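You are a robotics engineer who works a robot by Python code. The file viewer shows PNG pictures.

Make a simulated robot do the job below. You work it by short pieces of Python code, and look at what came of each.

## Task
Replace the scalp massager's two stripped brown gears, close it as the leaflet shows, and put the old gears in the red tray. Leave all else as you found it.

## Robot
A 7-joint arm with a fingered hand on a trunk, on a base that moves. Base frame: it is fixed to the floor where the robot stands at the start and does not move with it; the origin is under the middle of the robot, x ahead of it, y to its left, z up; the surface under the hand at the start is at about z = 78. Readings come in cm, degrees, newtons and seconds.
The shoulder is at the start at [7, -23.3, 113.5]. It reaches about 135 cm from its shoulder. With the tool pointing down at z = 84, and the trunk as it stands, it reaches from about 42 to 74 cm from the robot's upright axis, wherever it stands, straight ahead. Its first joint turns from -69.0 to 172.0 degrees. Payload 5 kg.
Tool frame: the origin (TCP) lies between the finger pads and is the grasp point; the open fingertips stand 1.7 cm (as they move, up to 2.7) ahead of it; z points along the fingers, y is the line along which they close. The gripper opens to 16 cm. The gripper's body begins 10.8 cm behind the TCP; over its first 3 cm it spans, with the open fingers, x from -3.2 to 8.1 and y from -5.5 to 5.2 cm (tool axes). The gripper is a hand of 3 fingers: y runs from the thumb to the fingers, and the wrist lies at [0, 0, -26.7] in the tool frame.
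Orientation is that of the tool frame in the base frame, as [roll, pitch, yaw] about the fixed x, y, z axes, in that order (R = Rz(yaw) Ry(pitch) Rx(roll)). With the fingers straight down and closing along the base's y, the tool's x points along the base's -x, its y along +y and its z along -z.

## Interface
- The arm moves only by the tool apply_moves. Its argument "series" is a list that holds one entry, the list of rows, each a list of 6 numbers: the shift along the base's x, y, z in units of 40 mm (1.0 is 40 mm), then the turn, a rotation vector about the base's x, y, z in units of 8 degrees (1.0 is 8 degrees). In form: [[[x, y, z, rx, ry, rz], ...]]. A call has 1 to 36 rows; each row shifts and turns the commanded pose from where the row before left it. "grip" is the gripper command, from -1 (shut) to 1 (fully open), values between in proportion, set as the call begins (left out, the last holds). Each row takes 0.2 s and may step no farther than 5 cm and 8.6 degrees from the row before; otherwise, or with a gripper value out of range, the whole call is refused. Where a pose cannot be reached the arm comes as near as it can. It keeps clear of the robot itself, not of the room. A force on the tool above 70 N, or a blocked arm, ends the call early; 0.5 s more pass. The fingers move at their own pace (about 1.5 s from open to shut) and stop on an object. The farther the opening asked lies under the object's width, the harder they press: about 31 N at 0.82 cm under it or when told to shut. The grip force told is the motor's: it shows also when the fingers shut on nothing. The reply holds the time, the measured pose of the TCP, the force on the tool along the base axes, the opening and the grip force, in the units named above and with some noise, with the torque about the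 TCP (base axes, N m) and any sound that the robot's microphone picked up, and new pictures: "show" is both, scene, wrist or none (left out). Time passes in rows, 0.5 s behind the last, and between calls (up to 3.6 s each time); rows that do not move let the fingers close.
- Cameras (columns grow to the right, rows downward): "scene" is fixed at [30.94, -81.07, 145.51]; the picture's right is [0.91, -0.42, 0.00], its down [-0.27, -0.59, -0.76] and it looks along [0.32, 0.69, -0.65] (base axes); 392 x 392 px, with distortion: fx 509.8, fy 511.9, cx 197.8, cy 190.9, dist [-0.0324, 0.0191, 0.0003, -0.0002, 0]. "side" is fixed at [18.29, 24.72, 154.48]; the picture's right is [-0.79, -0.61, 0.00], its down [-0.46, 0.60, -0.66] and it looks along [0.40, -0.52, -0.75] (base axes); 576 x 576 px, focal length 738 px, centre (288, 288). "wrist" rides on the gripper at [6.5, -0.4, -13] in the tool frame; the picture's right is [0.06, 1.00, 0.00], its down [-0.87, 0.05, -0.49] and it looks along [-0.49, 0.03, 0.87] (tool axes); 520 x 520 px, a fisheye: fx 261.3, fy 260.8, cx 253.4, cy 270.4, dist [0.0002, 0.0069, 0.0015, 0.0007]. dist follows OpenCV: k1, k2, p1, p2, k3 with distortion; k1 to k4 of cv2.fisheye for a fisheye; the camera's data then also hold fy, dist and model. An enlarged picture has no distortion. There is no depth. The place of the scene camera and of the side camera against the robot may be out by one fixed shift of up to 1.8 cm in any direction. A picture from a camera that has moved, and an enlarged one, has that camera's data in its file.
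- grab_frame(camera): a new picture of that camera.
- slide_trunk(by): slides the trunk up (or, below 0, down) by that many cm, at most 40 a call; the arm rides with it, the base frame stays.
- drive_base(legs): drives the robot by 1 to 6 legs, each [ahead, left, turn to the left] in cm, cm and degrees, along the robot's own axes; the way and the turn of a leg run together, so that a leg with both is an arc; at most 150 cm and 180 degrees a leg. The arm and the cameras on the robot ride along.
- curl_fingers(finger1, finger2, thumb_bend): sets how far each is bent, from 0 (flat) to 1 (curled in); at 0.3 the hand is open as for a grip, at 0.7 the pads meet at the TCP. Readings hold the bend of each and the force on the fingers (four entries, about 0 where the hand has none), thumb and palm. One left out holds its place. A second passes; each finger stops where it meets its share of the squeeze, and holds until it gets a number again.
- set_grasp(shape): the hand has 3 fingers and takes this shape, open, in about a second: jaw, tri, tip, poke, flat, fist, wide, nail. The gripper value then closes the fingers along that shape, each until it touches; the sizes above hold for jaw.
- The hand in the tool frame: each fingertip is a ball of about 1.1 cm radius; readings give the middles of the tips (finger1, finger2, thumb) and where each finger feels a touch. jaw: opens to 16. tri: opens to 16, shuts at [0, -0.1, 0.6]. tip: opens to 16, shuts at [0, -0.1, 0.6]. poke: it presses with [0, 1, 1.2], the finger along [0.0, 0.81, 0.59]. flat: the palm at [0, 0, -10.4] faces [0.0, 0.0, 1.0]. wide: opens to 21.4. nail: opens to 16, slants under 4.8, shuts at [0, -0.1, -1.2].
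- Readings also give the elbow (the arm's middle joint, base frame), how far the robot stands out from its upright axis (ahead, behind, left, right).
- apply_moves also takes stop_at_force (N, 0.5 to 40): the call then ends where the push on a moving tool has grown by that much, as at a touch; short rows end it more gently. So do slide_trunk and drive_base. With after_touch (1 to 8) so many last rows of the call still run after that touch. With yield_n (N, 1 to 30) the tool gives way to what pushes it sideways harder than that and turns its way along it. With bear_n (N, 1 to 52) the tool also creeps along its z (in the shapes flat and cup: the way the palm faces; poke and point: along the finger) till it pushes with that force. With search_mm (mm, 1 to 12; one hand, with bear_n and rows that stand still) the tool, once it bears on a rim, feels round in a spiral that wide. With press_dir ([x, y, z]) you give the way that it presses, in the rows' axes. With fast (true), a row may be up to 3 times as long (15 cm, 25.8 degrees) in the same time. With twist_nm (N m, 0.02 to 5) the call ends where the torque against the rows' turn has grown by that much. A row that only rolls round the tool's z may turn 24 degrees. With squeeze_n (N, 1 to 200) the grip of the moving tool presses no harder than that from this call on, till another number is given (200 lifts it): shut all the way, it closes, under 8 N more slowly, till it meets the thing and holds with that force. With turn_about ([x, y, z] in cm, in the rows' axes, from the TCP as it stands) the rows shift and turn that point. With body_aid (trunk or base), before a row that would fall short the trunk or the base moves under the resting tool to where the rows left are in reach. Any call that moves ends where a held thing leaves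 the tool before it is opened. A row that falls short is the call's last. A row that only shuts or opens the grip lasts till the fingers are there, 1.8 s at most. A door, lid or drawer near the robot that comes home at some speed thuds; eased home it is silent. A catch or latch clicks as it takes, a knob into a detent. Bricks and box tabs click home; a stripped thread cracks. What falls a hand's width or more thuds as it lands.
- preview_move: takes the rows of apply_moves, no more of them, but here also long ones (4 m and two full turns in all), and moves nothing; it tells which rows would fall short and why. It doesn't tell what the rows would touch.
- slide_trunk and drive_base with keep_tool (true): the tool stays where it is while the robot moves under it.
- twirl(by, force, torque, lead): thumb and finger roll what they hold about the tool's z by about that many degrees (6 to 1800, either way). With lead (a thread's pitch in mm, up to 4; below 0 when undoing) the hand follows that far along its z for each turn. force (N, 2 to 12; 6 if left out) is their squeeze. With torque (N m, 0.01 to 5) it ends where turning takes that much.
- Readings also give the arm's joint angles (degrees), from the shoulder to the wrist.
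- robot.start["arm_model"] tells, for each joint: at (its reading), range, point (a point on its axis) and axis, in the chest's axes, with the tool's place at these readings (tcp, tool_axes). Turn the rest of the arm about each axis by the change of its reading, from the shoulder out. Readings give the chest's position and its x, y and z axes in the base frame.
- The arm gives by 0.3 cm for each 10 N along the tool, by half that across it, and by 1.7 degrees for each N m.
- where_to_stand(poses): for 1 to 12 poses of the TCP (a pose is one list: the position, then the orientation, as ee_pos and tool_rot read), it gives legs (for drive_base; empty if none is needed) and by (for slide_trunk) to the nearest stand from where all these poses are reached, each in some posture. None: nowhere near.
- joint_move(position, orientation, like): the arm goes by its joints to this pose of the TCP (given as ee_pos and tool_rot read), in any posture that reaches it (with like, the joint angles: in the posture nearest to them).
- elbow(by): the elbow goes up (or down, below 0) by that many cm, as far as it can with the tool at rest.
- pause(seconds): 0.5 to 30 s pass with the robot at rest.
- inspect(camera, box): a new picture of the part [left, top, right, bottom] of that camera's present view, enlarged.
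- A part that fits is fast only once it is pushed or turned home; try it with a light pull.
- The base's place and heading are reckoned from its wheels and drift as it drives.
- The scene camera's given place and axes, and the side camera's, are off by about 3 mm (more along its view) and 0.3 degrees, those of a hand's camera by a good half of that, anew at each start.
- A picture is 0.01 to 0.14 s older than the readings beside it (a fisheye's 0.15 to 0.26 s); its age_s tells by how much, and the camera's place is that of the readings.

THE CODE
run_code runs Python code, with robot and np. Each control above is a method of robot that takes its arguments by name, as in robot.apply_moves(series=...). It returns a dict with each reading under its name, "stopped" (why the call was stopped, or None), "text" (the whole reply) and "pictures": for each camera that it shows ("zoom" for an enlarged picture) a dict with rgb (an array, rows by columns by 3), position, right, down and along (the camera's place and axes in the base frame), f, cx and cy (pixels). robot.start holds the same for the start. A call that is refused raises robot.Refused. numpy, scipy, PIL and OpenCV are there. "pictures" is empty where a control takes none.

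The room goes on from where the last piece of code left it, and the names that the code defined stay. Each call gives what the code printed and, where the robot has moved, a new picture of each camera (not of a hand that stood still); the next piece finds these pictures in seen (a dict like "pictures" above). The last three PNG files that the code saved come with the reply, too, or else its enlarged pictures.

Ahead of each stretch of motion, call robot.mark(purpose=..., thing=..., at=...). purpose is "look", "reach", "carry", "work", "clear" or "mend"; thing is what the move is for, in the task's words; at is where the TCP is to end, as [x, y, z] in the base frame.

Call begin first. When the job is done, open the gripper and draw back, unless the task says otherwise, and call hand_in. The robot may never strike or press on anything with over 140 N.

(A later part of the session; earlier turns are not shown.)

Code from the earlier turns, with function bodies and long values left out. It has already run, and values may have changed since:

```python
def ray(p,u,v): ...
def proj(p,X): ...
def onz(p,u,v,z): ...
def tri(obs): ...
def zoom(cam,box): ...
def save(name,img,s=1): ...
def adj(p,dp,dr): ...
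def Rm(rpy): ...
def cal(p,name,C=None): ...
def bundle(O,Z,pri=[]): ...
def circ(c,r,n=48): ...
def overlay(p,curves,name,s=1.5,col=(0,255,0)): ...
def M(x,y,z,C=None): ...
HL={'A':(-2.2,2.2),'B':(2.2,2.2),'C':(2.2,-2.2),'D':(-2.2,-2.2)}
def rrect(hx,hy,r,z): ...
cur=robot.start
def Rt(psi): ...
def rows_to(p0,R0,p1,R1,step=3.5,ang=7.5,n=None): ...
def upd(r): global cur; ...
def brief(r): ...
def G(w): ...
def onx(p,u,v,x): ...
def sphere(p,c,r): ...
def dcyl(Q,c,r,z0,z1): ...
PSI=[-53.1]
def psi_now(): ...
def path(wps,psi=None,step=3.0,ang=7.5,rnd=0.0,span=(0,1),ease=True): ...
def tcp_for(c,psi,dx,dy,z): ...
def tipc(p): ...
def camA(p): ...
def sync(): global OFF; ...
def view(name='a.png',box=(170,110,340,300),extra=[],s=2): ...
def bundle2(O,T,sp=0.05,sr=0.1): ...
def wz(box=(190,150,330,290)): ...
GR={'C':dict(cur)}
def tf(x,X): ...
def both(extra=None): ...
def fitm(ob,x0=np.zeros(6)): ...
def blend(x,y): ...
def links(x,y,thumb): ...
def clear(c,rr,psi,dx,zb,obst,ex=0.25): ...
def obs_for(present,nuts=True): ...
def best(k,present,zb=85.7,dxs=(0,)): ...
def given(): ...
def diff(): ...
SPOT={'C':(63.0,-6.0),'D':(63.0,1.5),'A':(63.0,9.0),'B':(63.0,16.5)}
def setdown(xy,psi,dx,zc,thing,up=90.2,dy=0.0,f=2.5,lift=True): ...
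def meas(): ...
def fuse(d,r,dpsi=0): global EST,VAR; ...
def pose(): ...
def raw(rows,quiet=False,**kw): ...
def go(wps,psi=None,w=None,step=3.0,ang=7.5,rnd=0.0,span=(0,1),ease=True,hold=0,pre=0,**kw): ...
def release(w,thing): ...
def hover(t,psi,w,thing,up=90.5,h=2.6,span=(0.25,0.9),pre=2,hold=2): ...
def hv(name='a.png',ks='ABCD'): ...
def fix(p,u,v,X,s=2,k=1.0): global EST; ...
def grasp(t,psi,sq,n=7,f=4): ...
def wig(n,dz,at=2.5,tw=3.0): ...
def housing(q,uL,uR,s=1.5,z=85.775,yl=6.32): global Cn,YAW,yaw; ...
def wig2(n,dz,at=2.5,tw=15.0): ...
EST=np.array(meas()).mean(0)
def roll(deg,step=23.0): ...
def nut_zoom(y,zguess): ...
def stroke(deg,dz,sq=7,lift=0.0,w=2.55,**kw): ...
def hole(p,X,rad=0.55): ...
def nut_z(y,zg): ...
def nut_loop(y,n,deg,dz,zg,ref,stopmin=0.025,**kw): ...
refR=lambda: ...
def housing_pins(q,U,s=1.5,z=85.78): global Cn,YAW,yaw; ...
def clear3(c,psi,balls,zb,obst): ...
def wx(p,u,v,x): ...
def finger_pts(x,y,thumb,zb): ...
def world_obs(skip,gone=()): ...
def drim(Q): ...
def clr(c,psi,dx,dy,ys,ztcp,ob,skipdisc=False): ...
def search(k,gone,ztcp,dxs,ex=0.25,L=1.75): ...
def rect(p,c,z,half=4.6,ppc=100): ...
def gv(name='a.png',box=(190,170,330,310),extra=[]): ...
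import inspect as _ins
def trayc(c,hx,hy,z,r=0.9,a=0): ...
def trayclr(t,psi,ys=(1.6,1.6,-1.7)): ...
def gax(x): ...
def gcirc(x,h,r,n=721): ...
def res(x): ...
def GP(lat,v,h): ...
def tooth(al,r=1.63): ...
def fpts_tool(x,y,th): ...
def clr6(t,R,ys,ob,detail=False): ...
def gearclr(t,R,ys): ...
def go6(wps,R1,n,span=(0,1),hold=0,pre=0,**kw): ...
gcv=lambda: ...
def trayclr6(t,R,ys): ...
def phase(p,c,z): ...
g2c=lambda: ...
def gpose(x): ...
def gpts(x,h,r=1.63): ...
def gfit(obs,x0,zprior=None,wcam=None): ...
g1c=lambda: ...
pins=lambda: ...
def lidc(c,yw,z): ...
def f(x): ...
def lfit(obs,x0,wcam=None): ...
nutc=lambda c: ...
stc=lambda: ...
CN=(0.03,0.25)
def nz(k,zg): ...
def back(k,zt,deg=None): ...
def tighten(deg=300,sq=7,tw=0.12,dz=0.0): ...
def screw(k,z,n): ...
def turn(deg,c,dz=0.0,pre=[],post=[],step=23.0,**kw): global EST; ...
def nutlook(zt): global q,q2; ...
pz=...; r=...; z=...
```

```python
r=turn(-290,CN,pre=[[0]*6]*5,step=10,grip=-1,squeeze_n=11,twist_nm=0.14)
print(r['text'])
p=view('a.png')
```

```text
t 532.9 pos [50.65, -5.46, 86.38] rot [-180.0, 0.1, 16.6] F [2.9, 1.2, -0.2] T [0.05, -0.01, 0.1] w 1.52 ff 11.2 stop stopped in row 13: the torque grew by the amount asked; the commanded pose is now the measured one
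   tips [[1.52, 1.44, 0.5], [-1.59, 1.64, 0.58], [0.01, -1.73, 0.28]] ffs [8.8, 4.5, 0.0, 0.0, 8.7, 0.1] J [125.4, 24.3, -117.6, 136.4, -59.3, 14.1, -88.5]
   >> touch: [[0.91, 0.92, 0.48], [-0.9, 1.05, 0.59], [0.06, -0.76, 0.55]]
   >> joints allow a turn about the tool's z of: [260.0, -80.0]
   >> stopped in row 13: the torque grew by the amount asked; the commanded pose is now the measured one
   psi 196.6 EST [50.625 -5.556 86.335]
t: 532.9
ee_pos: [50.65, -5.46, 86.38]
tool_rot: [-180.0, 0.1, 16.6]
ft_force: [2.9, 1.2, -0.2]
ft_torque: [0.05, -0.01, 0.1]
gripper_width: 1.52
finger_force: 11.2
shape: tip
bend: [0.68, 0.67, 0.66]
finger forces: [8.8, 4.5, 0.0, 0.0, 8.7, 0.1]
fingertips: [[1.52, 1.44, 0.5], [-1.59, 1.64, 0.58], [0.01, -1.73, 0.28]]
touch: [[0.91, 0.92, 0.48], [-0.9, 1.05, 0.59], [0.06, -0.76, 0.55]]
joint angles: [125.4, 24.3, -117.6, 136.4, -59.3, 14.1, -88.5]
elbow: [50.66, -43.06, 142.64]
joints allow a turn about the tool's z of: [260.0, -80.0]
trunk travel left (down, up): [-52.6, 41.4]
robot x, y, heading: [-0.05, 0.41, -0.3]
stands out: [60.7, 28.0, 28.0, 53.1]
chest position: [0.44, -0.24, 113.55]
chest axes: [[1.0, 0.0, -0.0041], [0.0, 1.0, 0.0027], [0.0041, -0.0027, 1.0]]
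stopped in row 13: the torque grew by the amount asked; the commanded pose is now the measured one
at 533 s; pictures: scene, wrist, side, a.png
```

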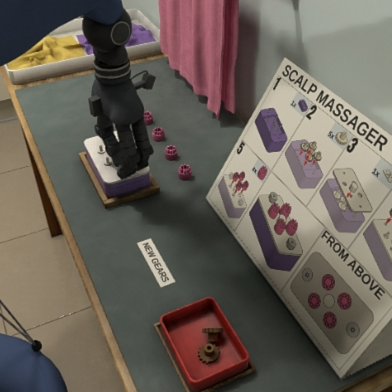

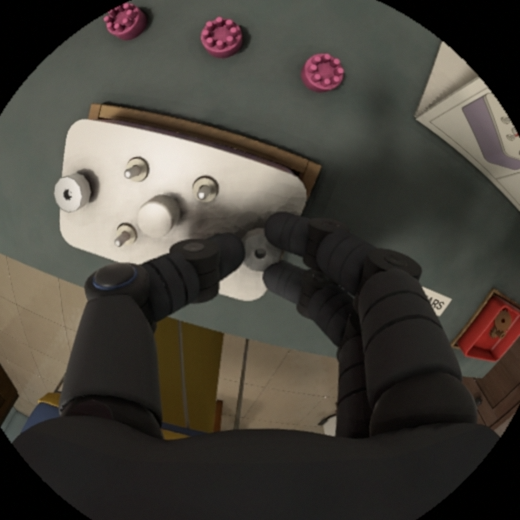

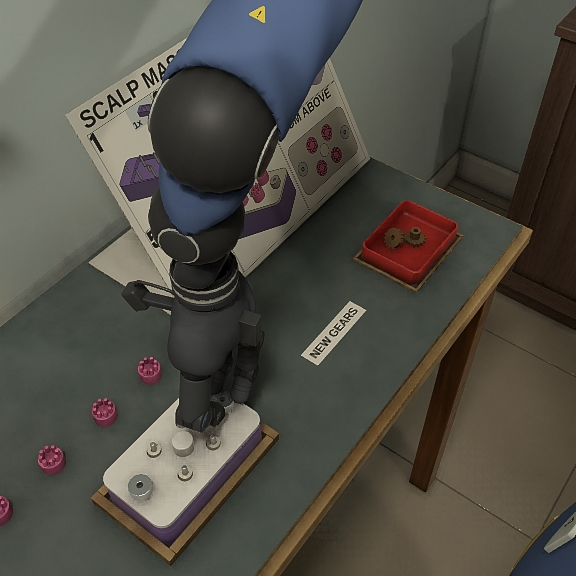

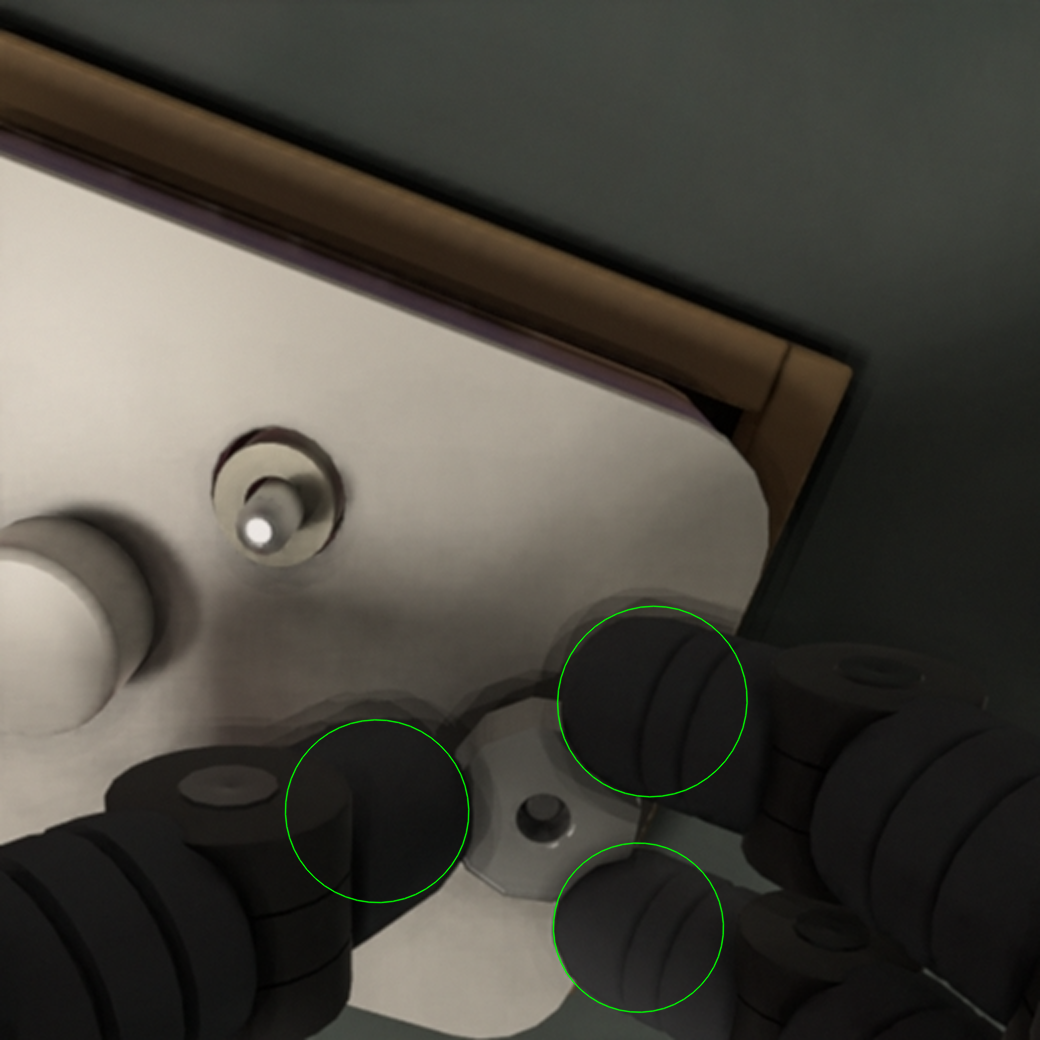

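```python
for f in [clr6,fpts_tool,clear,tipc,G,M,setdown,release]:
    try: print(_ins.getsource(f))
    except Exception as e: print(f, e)
print(SPOT,GR)
def headc(c,zb):  # zb = bottom z
    return [circ([c[0],c[1],zb],1.33),circ([c[0],c[1],zb+1.58],1.33),circ([c[0],c[1],zb+2.38],1.0)]
qs=cal(zoom('side',[0,350,180,530]),'side'); overlay(qs,sum([headc(SPOT[k],79.2) for k in SPOT if k in 'ABCD'],[]),'a.png',2)
qc=cal(zoom('scene',[128,104,208,184]),'scene'); overlay(qc,sum([headc(SPOT[k],79.2) for k in SPOT if k in 'ABCD'],[]),'b.png',2.8)
```

```text
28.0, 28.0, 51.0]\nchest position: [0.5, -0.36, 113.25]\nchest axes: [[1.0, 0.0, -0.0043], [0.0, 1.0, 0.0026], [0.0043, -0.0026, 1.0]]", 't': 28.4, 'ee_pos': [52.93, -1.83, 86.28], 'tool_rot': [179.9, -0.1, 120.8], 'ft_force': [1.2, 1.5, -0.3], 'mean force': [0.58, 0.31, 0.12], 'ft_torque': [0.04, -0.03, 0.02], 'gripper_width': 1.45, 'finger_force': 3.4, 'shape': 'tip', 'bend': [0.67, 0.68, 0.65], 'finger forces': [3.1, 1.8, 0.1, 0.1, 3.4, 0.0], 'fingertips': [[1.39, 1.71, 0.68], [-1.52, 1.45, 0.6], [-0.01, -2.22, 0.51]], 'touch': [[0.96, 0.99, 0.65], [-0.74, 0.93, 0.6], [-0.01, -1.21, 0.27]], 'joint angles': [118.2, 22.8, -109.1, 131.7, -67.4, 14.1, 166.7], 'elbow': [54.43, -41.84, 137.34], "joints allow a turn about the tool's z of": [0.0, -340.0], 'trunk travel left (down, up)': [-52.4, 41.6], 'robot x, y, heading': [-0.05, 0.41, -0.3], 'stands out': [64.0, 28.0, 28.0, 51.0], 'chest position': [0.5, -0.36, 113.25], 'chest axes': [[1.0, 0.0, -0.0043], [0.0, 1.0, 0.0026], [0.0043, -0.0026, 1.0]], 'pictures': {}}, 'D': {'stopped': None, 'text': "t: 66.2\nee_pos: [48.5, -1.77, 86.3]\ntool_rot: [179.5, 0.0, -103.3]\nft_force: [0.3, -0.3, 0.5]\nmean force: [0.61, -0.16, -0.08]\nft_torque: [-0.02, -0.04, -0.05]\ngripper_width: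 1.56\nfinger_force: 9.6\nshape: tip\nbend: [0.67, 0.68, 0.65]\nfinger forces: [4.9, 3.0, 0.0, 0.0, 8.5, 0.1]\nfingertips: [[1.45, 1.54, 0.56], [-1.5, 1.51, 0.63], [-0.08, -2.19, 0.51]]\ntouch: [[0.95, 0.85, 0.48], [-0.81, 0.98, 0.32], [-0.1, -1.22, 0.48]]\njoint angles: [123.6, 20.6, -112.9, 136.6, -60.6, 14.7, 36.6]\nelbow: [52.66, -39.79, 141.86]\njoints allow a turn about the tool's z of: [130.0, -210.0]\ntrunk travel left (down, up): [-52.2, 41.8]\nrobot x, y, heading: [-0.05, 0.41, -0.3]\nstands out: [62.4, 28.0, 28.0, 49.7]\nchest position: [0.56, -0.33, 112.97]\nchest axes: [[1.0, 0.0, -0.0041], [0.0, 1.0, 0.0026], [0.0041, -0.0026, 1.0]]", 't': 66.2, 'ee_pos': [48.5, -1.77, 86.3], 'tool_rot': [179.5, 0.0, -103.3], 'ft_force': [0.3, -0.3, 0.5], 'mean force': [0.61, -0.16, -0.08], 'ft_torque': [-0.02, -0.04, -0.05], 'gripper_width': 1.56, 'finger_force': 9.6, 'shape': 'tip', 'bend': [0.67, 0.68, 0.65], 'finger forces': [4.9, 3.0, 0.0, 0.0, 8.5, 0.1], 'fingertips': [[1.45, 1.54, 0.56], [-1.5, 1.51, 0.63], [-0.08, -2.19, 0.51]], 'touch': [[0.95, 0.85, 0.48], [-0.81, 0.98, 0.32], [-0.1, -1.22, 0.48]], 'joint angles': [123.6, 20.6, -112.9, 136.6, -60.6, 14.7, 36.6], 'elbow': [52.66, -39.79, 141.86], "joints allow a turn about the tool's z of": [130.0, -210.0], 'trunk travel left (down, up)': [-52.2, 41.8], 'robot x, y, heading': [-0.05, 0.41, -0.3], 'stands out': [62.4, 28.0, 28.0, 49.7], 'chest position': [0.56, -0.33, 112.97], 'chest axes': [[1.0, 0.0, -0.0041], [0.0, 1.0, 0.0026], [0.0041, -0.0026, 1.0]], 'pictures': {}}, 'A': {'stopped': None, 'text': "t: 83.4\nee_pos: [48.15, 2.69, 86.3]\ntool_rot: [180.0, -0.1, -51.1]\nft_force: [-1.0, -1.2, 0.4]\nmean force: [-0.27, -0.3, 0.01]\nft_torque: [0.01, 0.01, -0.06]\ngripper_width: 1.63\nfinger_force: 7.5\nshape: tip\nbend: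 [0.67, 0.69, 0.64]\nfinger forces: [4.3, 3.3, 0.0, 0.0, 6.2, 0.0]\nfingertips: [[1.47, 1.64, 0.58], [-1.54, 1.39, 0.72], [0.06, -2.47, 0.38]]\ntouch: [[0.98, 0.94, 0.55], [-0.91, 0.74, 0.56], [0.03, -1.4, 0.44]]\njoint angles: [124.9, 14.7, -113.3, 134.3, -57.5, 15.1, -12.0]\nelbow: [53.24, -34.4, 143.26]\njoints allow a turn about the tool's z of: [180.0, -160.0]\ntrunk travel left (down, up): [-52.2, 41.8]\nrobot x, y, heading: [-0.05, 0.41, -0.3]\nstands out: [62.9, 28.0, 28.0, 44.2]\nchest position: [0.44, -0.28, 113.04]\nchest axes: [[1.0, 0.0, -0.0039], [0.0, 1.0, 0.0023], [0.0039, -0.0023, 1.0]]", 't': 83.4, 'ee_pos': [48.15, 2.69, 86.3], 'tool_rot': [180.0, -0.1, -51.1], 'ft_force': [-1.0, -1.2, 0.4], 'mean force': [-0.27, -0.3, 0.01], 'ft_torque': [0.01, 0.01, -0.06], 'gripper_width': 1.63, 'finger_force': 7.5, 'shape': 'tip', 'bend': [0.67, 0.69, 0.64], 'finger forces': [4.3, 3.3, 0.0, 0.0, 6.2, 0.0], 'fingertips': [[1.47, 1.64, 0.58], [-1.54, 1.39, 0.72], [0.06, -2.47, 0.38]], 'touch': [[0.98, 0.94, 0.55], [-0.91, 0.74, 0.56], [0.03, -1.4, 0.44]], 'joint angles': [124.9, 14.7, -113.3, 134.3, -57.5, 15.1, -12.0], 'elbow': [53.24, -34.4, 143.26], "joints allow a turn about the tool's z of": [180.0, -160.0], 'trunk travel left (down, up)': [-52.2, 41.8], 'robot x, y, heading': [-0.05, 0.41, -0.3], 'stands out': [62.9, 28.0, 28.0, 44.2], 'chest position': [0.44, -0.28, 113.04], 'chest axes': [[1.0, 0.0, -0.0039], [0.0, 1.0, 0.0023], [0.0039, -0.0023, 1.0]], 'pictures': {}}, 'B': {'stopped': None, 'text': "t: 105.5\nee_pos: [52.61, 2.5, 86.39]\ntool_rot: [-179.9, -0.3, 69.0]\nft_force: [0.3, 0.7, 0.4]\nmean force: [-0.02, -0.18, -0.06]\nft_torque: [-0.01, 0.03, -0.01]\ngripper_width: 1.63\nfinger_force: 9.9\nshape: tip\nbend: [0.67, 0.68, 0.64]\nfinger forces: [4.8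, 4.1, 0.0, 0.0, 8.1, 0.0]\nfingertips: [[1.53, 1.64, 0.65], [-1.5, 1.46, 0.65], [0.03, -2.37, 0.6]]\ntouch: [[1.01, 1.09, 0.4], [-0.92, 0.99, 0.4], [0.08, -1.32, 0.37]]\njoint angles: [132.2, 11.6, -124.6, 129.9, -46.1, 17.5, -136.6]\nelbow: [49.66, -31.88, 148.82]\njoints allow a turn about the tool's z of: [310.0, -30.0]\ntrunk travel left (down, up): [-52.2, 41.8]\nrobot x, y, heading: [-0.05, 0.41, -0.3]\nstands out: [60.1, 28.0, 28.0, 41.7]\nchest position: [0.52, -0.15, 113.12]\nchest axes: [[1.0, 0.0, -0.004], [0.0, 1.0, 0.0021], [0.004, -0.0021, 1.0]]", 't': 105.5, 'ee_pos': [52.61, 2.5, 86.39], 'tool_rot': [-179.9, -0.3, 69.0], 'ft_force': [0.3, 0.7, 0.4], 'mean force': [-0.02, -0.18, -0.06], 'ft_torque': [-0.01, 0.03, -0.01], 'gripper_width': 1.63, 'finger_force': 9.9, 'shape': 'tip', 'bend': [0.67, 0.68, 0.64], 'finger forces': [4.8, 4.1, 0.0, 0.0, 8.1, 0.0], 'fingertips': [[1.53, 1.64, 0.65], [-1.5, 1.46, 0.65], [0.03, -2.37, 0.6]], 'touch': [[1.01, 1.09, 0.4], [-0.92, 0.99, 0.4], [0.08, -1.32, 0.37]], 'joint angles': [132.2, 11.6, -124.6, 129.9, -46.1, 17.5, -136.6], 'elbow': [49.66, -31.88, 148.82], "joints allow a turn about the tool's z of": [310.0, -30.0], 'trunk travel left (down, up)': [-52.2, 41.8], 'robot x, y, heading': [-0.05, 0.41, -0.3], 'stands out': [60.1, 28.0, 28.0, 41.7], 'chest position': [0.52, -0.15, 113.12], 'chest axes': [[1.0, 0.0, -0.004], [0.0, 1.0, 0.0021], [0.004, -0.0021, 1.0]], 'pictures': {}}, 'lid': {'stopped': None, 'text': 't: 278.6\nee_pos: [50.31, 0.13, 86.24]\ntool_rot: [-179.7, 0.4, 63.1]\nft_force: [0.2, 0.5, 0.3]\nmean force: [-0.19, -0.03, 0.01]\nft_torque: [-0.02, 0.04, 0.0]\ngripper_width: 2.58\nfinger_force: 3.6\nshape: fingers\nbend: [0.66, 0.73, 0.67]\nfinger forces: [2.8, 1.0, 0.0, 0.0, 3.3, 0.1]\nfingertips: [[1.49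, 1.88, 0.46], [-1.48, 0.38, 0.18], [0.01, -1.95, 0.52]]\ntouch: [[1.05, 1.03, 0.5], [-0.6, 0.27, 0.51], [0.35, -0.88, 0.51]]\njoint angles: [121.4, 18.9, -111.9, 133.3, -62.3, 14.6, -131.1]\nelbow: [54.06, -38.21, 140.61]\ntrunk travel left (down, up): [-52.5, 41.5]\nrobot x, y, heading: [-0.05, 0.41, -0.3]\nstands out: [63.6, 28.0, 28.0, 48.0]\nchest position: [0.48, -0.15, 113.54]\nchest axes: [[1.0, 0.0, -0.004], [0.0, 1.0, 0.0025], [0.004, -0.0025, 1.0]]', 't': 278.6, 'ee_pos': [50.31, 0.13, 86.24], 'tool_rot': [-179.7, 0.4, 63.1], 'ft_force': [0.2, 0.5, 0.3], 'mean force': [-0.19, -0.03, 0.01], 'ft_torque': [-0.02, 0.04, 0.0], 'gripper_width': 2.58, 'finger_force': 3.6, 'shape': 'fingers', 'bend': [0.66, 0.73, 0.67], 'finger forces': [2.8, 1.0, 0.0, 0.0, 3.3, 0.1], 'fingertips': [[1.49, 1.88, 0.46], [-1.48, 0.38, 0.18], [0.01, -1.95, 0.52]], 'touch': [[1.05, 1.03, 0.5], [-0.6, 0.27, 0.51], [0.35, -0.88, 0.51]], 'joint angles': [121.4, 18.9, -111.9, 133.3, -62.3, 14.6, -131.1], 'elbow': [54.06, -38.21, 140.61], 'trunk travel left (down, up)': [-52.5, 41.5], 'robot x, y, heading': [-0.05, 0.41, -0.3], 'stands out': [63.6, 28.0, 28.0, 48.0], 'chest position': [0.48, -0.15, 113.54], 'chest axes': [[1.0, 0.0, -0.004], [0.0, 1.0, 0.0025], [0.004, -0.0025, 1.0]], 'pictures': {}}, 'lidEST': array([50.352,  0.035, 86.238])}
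at 533 s; pictures: a.png, b.png
```

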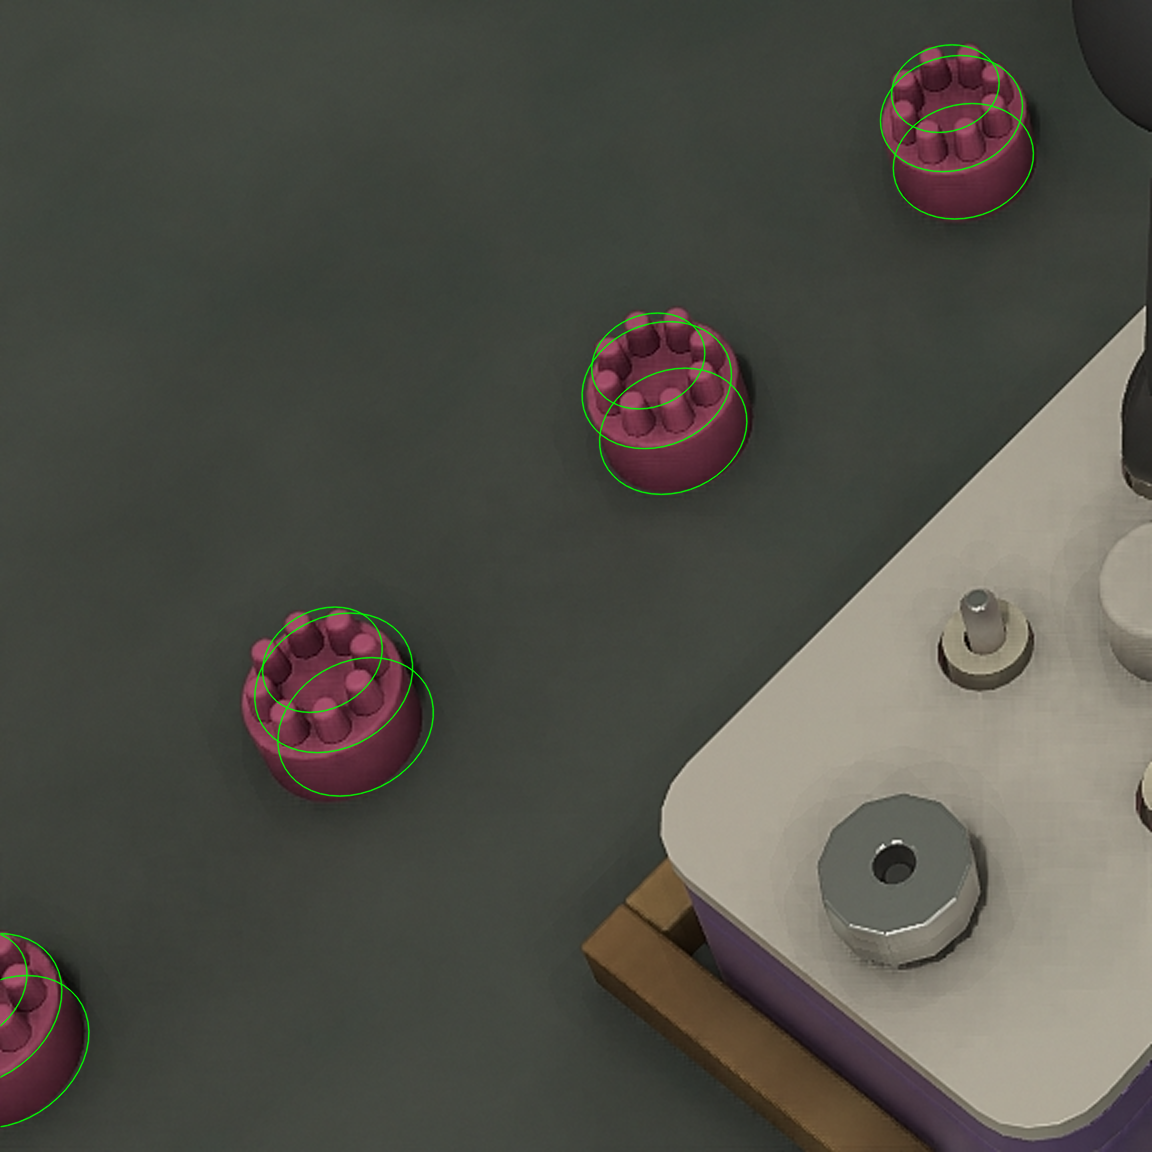

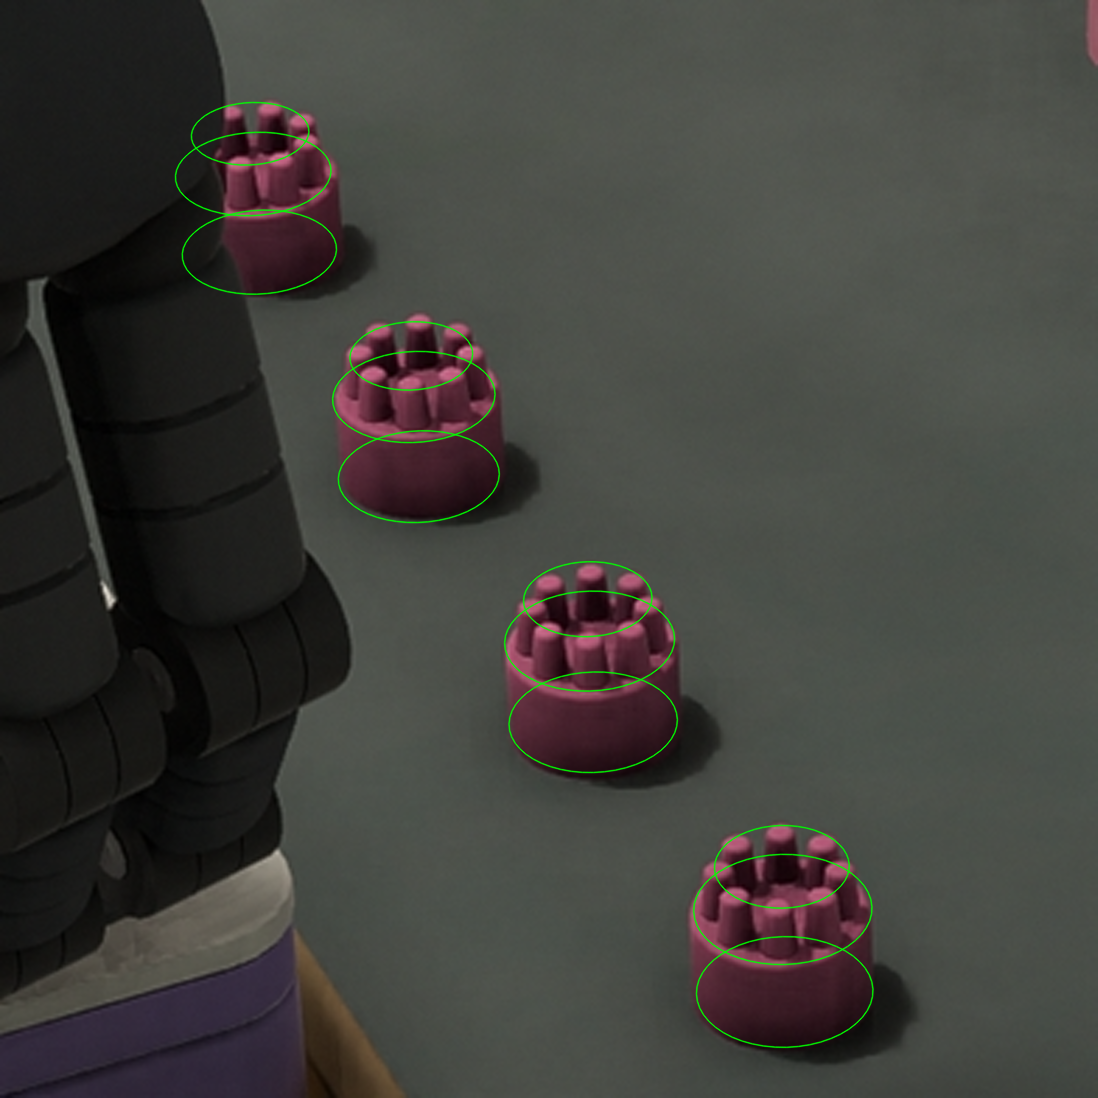

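```python
def obs(k,present):
    ob=[((0,0),1.08,84.2,85.85),((0,6.33),1.2,84.2,85.775),((0,-6.33),1.2,84.2,85.775),((0,0),4.0,83,84.21)]
    ob=ob[:3]
    for j in HL:
        if j==k: continue
        if j in present: ob+=[(HL[j],1.35,84.6,86.2),(HL[j],1.2,86.2,87.05)]
        else: ob+=[(HL[j],0.27,84.2,85.78),(HL[j],0.68,84.2,84.57)]
    return ob
def hc(k,present,psi,ys,z=86.45,c=(0,0.33)):
    t=tcp_for(M(*HL[k],0),psi,c[0],c[1],z); o=clr6(t,Rt(psi),ys,obs(k,present)); return min(x[0] for x in o),o
for k,pr in [('B',''),('A','B'),('D','BA'),('C','BAD')]:
    L=[(psi,hc(k,pr,psi,(1.88,1.88,-1.92))[0],hc(k,pr,psi,(2.2,2.2,-2.3))[0]) for psi in range(-70,291,5)]
    L2=sorted(L,key=lambda a:-min(a[1],a[2]))[:14]; print(k,sorted(L2))
```

```text
B [(20, 0.27, 0.07), (25, 0.41, 0.22), (30, 0.5, 0.33), (35, 0.35, 0.15), (40, 0.21, 0.02), (230, 0.26, -0.0), (235, 0.39, 0.16), (240, 0.54, 0.34), (245, 0.7, 0.55), (250, 0.75, 0.65), (255, 0.56, 0.49), (260, 0.37, 0.37), (265, 0.18, 0.25), (270, -0.02, 0.03)]
A [(-30, -0.11, -0.12), (-25, 0.07, 0.08), (-20, 0.24, 0.12), (-15, 0.19, -0.0), (-10, 0.08, -0.11), (-5, 0.02, -0.19), (0, -0.03, -0.22), (5, -0.22, -0.22), (120, -0.16, -0.28), (125, 0.07, -0.0), (130, 0.32, 0.09), (135, 0.16, -0.06), (140, -0.03, -0.17), (145, -0.21, -0.24)]
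D [(60, -0.11, -0.12), (65, 0.07, 0.08), (70, 0.24, 0.26), (75, 0.38, 0.44), (80, 0.37, 0.37), (85, 0.18, 0.25), (90, -0.02, 0.03), (95, -0.22, -0.2), (210, -0.16, -0.28), (215, 0.07, -0.0), (220, 0.21, 0.02), (225, 0.1, -0.09), (230, -0.03, -0.17), (235, -0.21, -0.22)]
C [(-70, -0.56, -0.76), (-65, -0.38, -0.54), (-60, -0.16, -0.28), (-55, -0.21, -0.25), (-50, -0.38, -0.44), (-45, -0.64, -0.64), (45, -0.73, -0.73), (135, -0.73, -0.73), (140, -0.47, -0.5), (145, -0.27, -0.32), (150, -0.11, -0.12), (155, -0.26, -0.39), (160, -0.46, -0.64), (290, -0.56, -0.76)]
at 533 s; pictures: none, as the robot has not moved
```

```python
for z in (86.45,86.7):
  for psi in list(range(-64,-52,2))+list(range(144,158,2)):
    print(z,psi,hc('C','BAD',psi,(1.88,1.88,-1.92),z)[1],[o[0] for o in hc('C','BAD',psi,(2.15,2.15,-2.25),z)[1]])
```

```text
86.45 -64 [(0.09, ((2.2, 2.2), 1.35)), (0.84, 'rim'), (-0.34, ((-2.2, -2.2), 1.2))] [0.11, 0.84, -0.47]
86.45 -62 [(0.02, ((2.2, 2.2), 1.35)), (0.84, 'rim'), (-0.25, ((-2.2, -2.2), 1.2))] [0.03, 0.84, -0.37]
86.45 -60 [(-0.05, ((2.2, 2.2), 1.35)), (0.84, 'rim'), (-0.16, ((-2.2, -2.2), 1.2))] [-0.05, 0.84, -0.27]
86.45 -58 [(-0.12, ((2.2, 2.2), 1.35)), (0.84, 'rim'), (-0.07, ((-2.2, -2.2), 1.2))] [-0.13, 0.84, -0.16]
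86.45 -56 [(-0.18, ((2.2, 2.2), 1.35)), (0.84, 'rim'), (0.02, ((-2.2, -2.2), 1.2))] [-0.21, 0.84, -0.05]
86.45 -54 [(-0.25, ((2.2, 2.2), 1.35)), (0.84, 'rim'), (0.12, ((-2.2, -2.2), 1.2))] [-0.29, 0.84, 0.06]
86.45 144 [(0.27, ((0, -6.33), 1.2)), (-0.31, ((-2.2, -2.2), 1.35)), (0.26, ((2.2, 2.2), 1.2))] [0.1, -0.35, 0.19]
86.45 146 [(0.33, ((0, -6.33), 1.2)), (-0.24, ((-2.2, -2.2), 1.35)), (0.17, ((2.2, 2.2), 1.2))] [0.16, -0.28, 0.1]
86.45 148 [(0.38, ((0, -6.33), 1.2)), (-0.18, ((-2.2, -2.2), 1.35)), (0.07, ((2.2, 2.2), 1.2))] [0.22, -0.2, -0.0]
86.45 150 [(0.44, ((0, -6.33), 1.2)), (-0.11, ((-2.2, -2.2), 1.35)), (-0.03, ((2.2, 2.2), 1.2))] [0.29, -0.12, -0.11]
86.45 152 [(0.51, ((0, -6.33), 1.2)), (-0.04, ((-2.2, -2.2), 1.35)), (-0.12, ((2.2, 2.2), 1.2))] [0.36, -0.04, -0.22]
86.45 154 [(0.58, ((0, -6.33), 1.2)), (0.03, ((-2.2, -2.2), 1.35)), (-0.21, ((2.2, 2.2), 1.2))] [0.44, 0.04, -0.33]
86.45 156 [(0.66, ((0, -6.33), 1.2)), (0.1, ((-2.2, -2.2), 1.35)), (-0.3, ((2.2, 2.2), 1.2))] [0.52, 0.12, -0.43]
86.7 -64 [(0.11, ((2.2, 2.2), 1.35)), (1.09, 'rim'), (-0.26, ((-2.2, -2.2), 1.2))] [0.11, 1.09, -0.41]
86.7 -62 [(0.05, ((2.2, 2.2), 1.35)), (1.09, 'rim'), (-0.18, ((-2.2, -2.2), 1.2))] [0.04, 1.09, -0.32]
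86.7 -60 [(-0.01, ((2.2, 2.2), 1.35)), (1.09, 'rim'), (-0.09, ((-2.2, -2.2), 1.2))] [-0.03, 1.09, -0.22]
86.7 -58 [(-0.06, ((2.2, 2.2), 1.35)), (1.09, 'rim'), (-0.01, ((-2.2, -2.2), 1.2))] [-0.1, 1.09, -0.12]
86.7 -56 [(-0.13, ((2.2, 2.2), 1.35)), (1.09, 'rim'), (0.08, ((-2.2, -2.2), 1.2))] [-0.17, 1.09, -0.01]
86.7 -54 [(-0.18, ((2.2, 2.2), 1.35)), (1.09, 'rim'), (0.17, ((-2.2, -2.2), 1.2))] [-0.23, 1.09, 0.09]
86.7 144 [(0.46, ((0, -6.33), 1.2)), (-0.26, ((-2.2, -2.2), 1.2)), (0.31, ((2.2, 2.2), 1.2))] [0.3, -0.28, 0.24]
86.7 146 [(0.51, ((0, -6.33), 1.2)), (-0.18, ((-2.2, -2.2), 1.35)), (0.22, ((2.2, 2.2), 1.2))] [0.36, -0.22, 0.14]
86.7 148 [(0.57, ((0, -6.33), 1.2)), (-0.12, ((-2.2, -2.2), 1.35)), (0.12, ((2.2, 2.2), 1.2))] [0.41, -0.16, 0.03]
86.7 150 [(0.63, ((0, -6.33), 1.2)), (-0.06, ((-2.2, -2.2), 1.35)), (0.03, ((2.2, 2.2), 1.2))] [0.47, -0.09, -0.07]
86.7 152 [(0.7, ((0, -6.33), 1.2)), (-0.0, ((-2.2, -2.2), 1.35)), (-0.05, ((2.2, 2.2), 1.2))] [0.54, -0.02, -0.17]
86.7 154 [(0.76, ((0, -6.33), 1.2)), (0.05, ((-2.2, -2.2), 1.35)), (-0.14, ((2.2, 2.2), 1.2))] [0.61, 0.05, -0.27]
86.7 156 [(0.83, ((0, -6.33), 1.2)), (0.11, ((-2.2, -2.2), 1.35)), (-0.22, ((2.2, 2.2), 1.2))] [0.68, 0.12, -0.37]
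at 533 s; pictures: none, as the robot has not moved
```

```python
import itertools,functools
@functools.lru_cache(None)
def opts(k,pr):
    P=np.arange(-30,272,2); v=np.array([min(hc(k,pr,p,(1.88,1.88,-1.92),86.5)[0],hc(k,pr,p,(2.15,2.15,-2.25),86.5)[0]) for p in P])
    return [(int(P[i]),float(v[i])) for i in range(1,len(P)-1) if v[i]>=v[i-1] and v[i]>v[i+1] and v[i]>-0.2]
res=[]
for o in itertools.permutations('ABCD'):
    O=[opts(o[i],''.join(sorted(o[:i]))) for i in range(4)]
    for ch in itertools.product(*O):
        tr=sum(abs(a-b) for a,b in zip([197]+[c[0] for c in ch][:-1],[c[0] for c in ch]))
        res.append((sum(min(c[1],0.4) for c in ch)-tr/1500,tr,o,ch))
res.sort(key=lambda a:-a[0])
for a in res[:14]: print(round(a[0],2),a[1:])
```

```text
0.7 (191, ('D', 'C', 'A', 'B'), ((210, 0.39), (160, 0.19), (106, 0.41), (32, -0.15)))
0.7 (251, ('D', 'A', 'C', 'B'), ((210, 0.39), (106, 0.41), (160, 0.19), (240, -0.11)))
0.7 (251, ('D', 'C', 'A', 'B'), ((210, 0.39), (160, 0.19), (106, 0.41), (240, -0.11)))
0.69 (281, ('A', 'D', 'C', 'B'), ((114, 0.74), (78, 0.45), (160, 0.19), (240, -0.11)))
0.68 (301, ('D', 'A', 'C', 'B'), ((68, 0.71), (106, 0.41), (160, 0.19), (240, -0.11)))
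0.68 (303, ('A', 'B', 'D', 'C'), ((114, 0.74), (22, 0.19), (78, 0.45), (150, -0.11)))
0.68 (303, ('A', 'D', 'B', 'C'), ((114, 0.74), (78, 0.45), (22, 0.19), (150, -0.11)))
0.66 (265, ('C', 'D', 'A', 'B'), ((152, 0.4), (202, 0.19), (106, 0.41), (32, -0.15)))
0.66 (325, ('C', 'D', 'A', 'B'), ((152, 0.4), (202, 0.19), (106, 0.41), (240, -0.11)))
0.65 (293, ('B', 'A', 'D', 'C'), ((248, 0.71), (128, 0.16), (78, 0.45), (150, -0.11)))
0.65 (329, ('D', 'A', 'B', 'C'), ((210, 0.39), (106, 0.41), (22, 0.19), (150, -0.11)))
0.65 (287, ('C', 'B', 'D', 'A'), ((152, 0.4), (258, 0.45), (202, 0.19), (122, -0.15)))
0.65 (287, ('C', 'D', 'B', 'A'), ((152, 0.4), (202, 0.19), (258, 0.45), (122, -0.15)))
0.64 (269, ('C', 'D', 'A', 'B'), ((152, 0.4), (54, 0.17), (106, 0.41), (32, -0.15)))
at 533 s; pictures: none, as the robot has not moved
```

```python
HS={'D':np.array([63.0,-6.05]),'C':np.array([62.95,1.42]),'A':np.array([63.1,9.2]),'B':np.array([63.1,16.4])}
PS={'D':210,'C':160,'A':106,'B':240}
def headc(c,zb): return [circ([c[0],c[1],zb],1.33),circ([c[0],c[1],zb+1.58],1.33),circ([c[0],c[1],zb+2.38],0.95)]
robot.mark(purpose='clear',thing='right thumb nut',at=[float(EST[0]),float(EST[1]),88.4])
r=go([EST+[0,0,2.1]],PSI[0],w=2.9,step=1.2,pre=4,squeeze_n=200)
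if not r['stopped']:
    k='D'; t=tcp_for(HS[k],PS[k],0.0,0.25,81.15)
    robot.mark(purpose='reach',thing='massage head',at=[float(x) for x in t])
    r=go([[EST[0],EST[1],89.6],[t[0],t[1],89.0],t+[0,0,2.8]],PS[k],step=2.6,ang=8.2,rnd=2.2,span=(0.08,0.85),hold=2)
    p=view('a.png',extra=headc(HS[k],79.2)); print(proj(p,np.r_[HS[k],81.58])*2)
    q=cal(zoom('side',[120,380,250,510]),'side')
    overlay(q,[circ(M(*HL[k],85.78),0.27) for k in HL]+[circ(M(0,-6.33,85.775),1.2),circ(M(0,6.33,85.775),1.2)],'b.png',1.5)
```

```text
t 535.4 pos [50.53, -5.5, 88.4] rot [-179.9, 0.2, 16.7] F [0.2, 0.1, -0.4] T [0.01, 0.0, -0.02] w 2.84 ff 0.0 stop None
   tips [[1.48, 2.52, 0.67], [-1.44, 2.49, 0.55], [-0.07, -2.58, 0.45]] ffs [0.0, 0.0, 0.0, 0.0, 0.0, 0.0] J [127.0, 24.9, -116.3, 136.3, -59.9, 16.6, -88.6]
   >> joints allow a turn about the tool's z of: [260.0, -80.0]
   pred [50.625 -5.556 88.435] read-pred [-0.095  0.056 -0.035] cam-pred [-0.206 -0.201  0.077] EST [50.561 -5.587 88.444]
t 537.5 pos [62.89, -5.75, 83.93] rot [-179.9, -0.1, 30.1] F [-0.7, 0.3, -0.6] T [-0.01, 0.0, -0.01] w 2.84 ff 0.1 stop None
   tips [[1.48, 2.52, 0.67], [-1.44, 2.49, 0.55], [-0.07, -2.58, 0.45]] ffs [0.0, 0.0, 0.0, 0.1, 0.0, 0.1] J [122.6, 23.0, -123.3, 121.5, -58.5, 15.4, -116.0]
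   >> mean force: [0.19, 0.37, -0.54]
   >> joints allow a turn about the tool's z of: [290.0, -60.0]
   pred [62.875 -5.833 83.95 ] read-pred [ 0.015  0.083 -0.02 ] cam-pred [ 0.135 -0.003 -0.052] EST [62.917 -5.811 83.929]
[[537.898 759.032]]
at 538 s; pictures: scene, wrist, side, a.png, b.png
```

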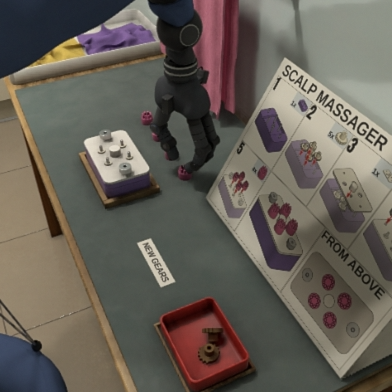

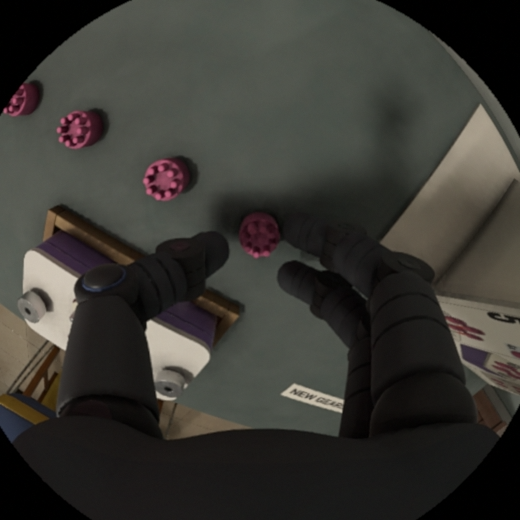

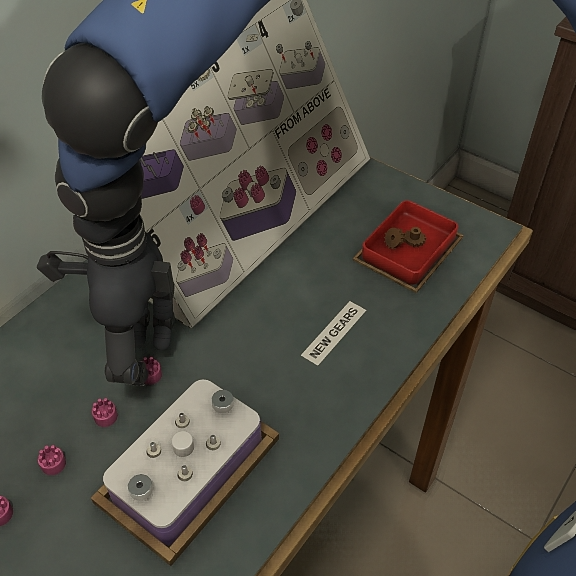

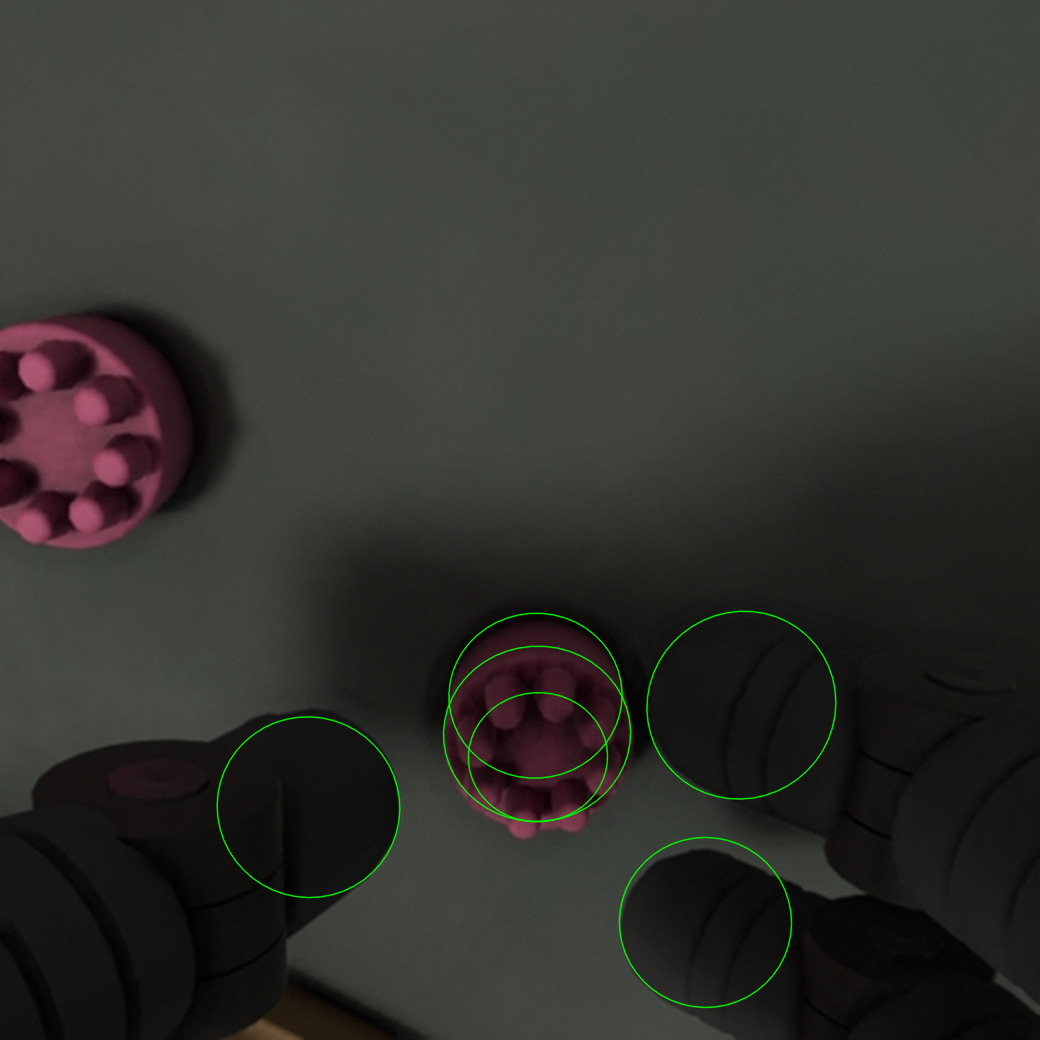

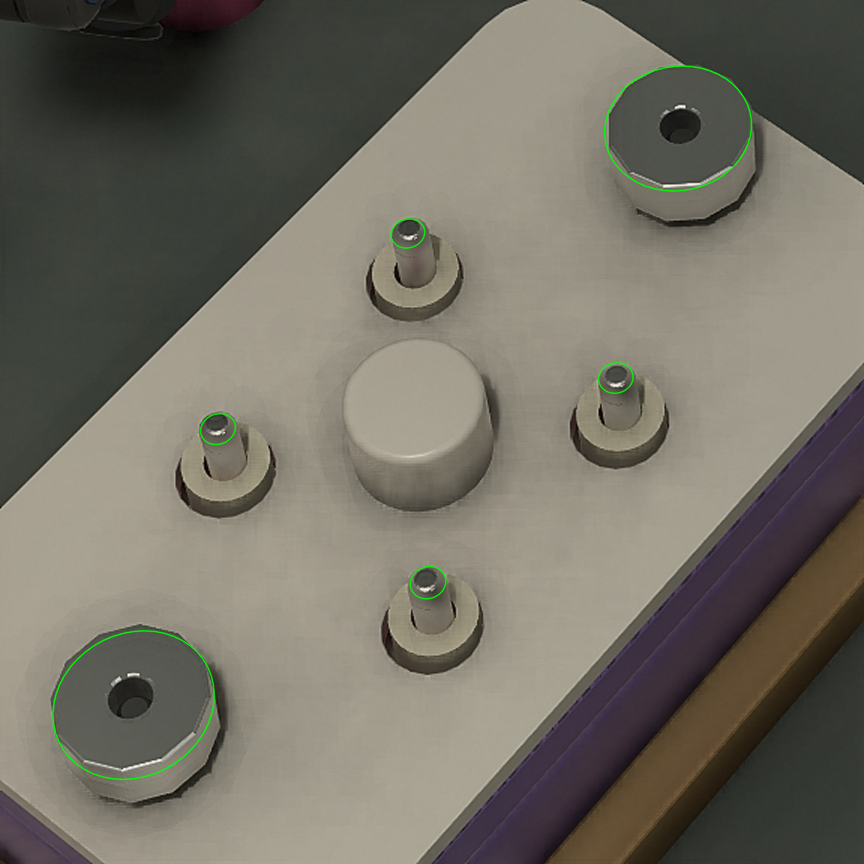

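```python
housing_pins(q,dict(A=(426.5,580),B=(216.5,426),C=(409,230),D=(616.5,376)))
k='D'
hx=onz(p,540/2,767/2,81.58); print(hx); HS[k]=hx[:2]
t=tcp_for(HS[k],PS[k],0.0,0.28,81.15)
r=grasp(t,PS[k],8,n=8)
def bright(p,g=0.6):
    p=dict(p); p['rgb']=(255*(p['rgb']/255.)**g).astype(np.uint8); return p
def hview(c,zb,name='a.png'):
    p=wz((225,205,305,285)); overlay(bright(p),headc(c,zb),name,2); print('nubs at',proj(p,np.r_[c[:2],zb+2.38])*2); return p
p=hview(HS[k],79.2)
```

```text
[50.597  0.489  0.   ] 0.6507880768114737 [-0.002 -0.007 -0.01  -0.018 -0.001  0.016  0.013  0.008 -0.016]
[62.919 -6.14  81.58 ]
t 539.0 pos [62.64, -5.81, 81.11] rot [-179.9, -0.1, 30.1] F [-0.7, 0.3, -0.7] T [0.0, 0.02, 0.0] w 2.84 ff 0.1 stop None
   tips [[1.48, 2.52, 0.67], [-1.44, 2.49, 0.55], [-0.07, -2.58, 0.45]] ffs [0.1, 0.0, 0.1, 0.0, 0.0, 0.1] J [120.2, 22.8, -124.1, 121.6, -57.9, 12.6, -116.0]
   >> joints allow a turn about the tool's z of: [290.0, -60.0]
   pred [62.779 -5.898 81.15 ] read-pred [-0.139  0.088 -0.04 ] cam-pred [-0.119 -0.128 -0.062] EST [62.724 -5.906 81.128]
t 541.0 pos [62.68, -5.76, 81.15] rot [-179.9, -0.2, 30.1] F [0.4, -0.7, -0.6] T [0.04, -0.02, 0.0] w 1.66 ff 6.3 stop None
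   tips [[1.5, 2.01, 0.71], [-1.55, 1.78, 0.57], [-0.03, -2.08, 0.48]] ffs [3.7, 2.1, 0.0, 0.0, 5.8, 0.1] J [120.2, 22.8, -124.1, 121.6, -57.9, 12.6, -116.0]
   >> mean force: [0.14, -0.04, 0.04]
   >> touch: [[0.9, 1.32, 0.59], [-0.88, 1.07, 0.59], [0.11, -1.05, 0.53]]
   >> joints allow a turn about the tool's z of: [290.0, -60.0]
   pred [62.724 -5.906 81.128] read-pred [-0.044  0.146  0.022] cam-pred [-0.025 -0.058 -0.002] EST [62.713 -5.892 81.132]
nubs at [[471.598 717.375]]
at 541 s; pictures: scene, wrist, side, a.png
```

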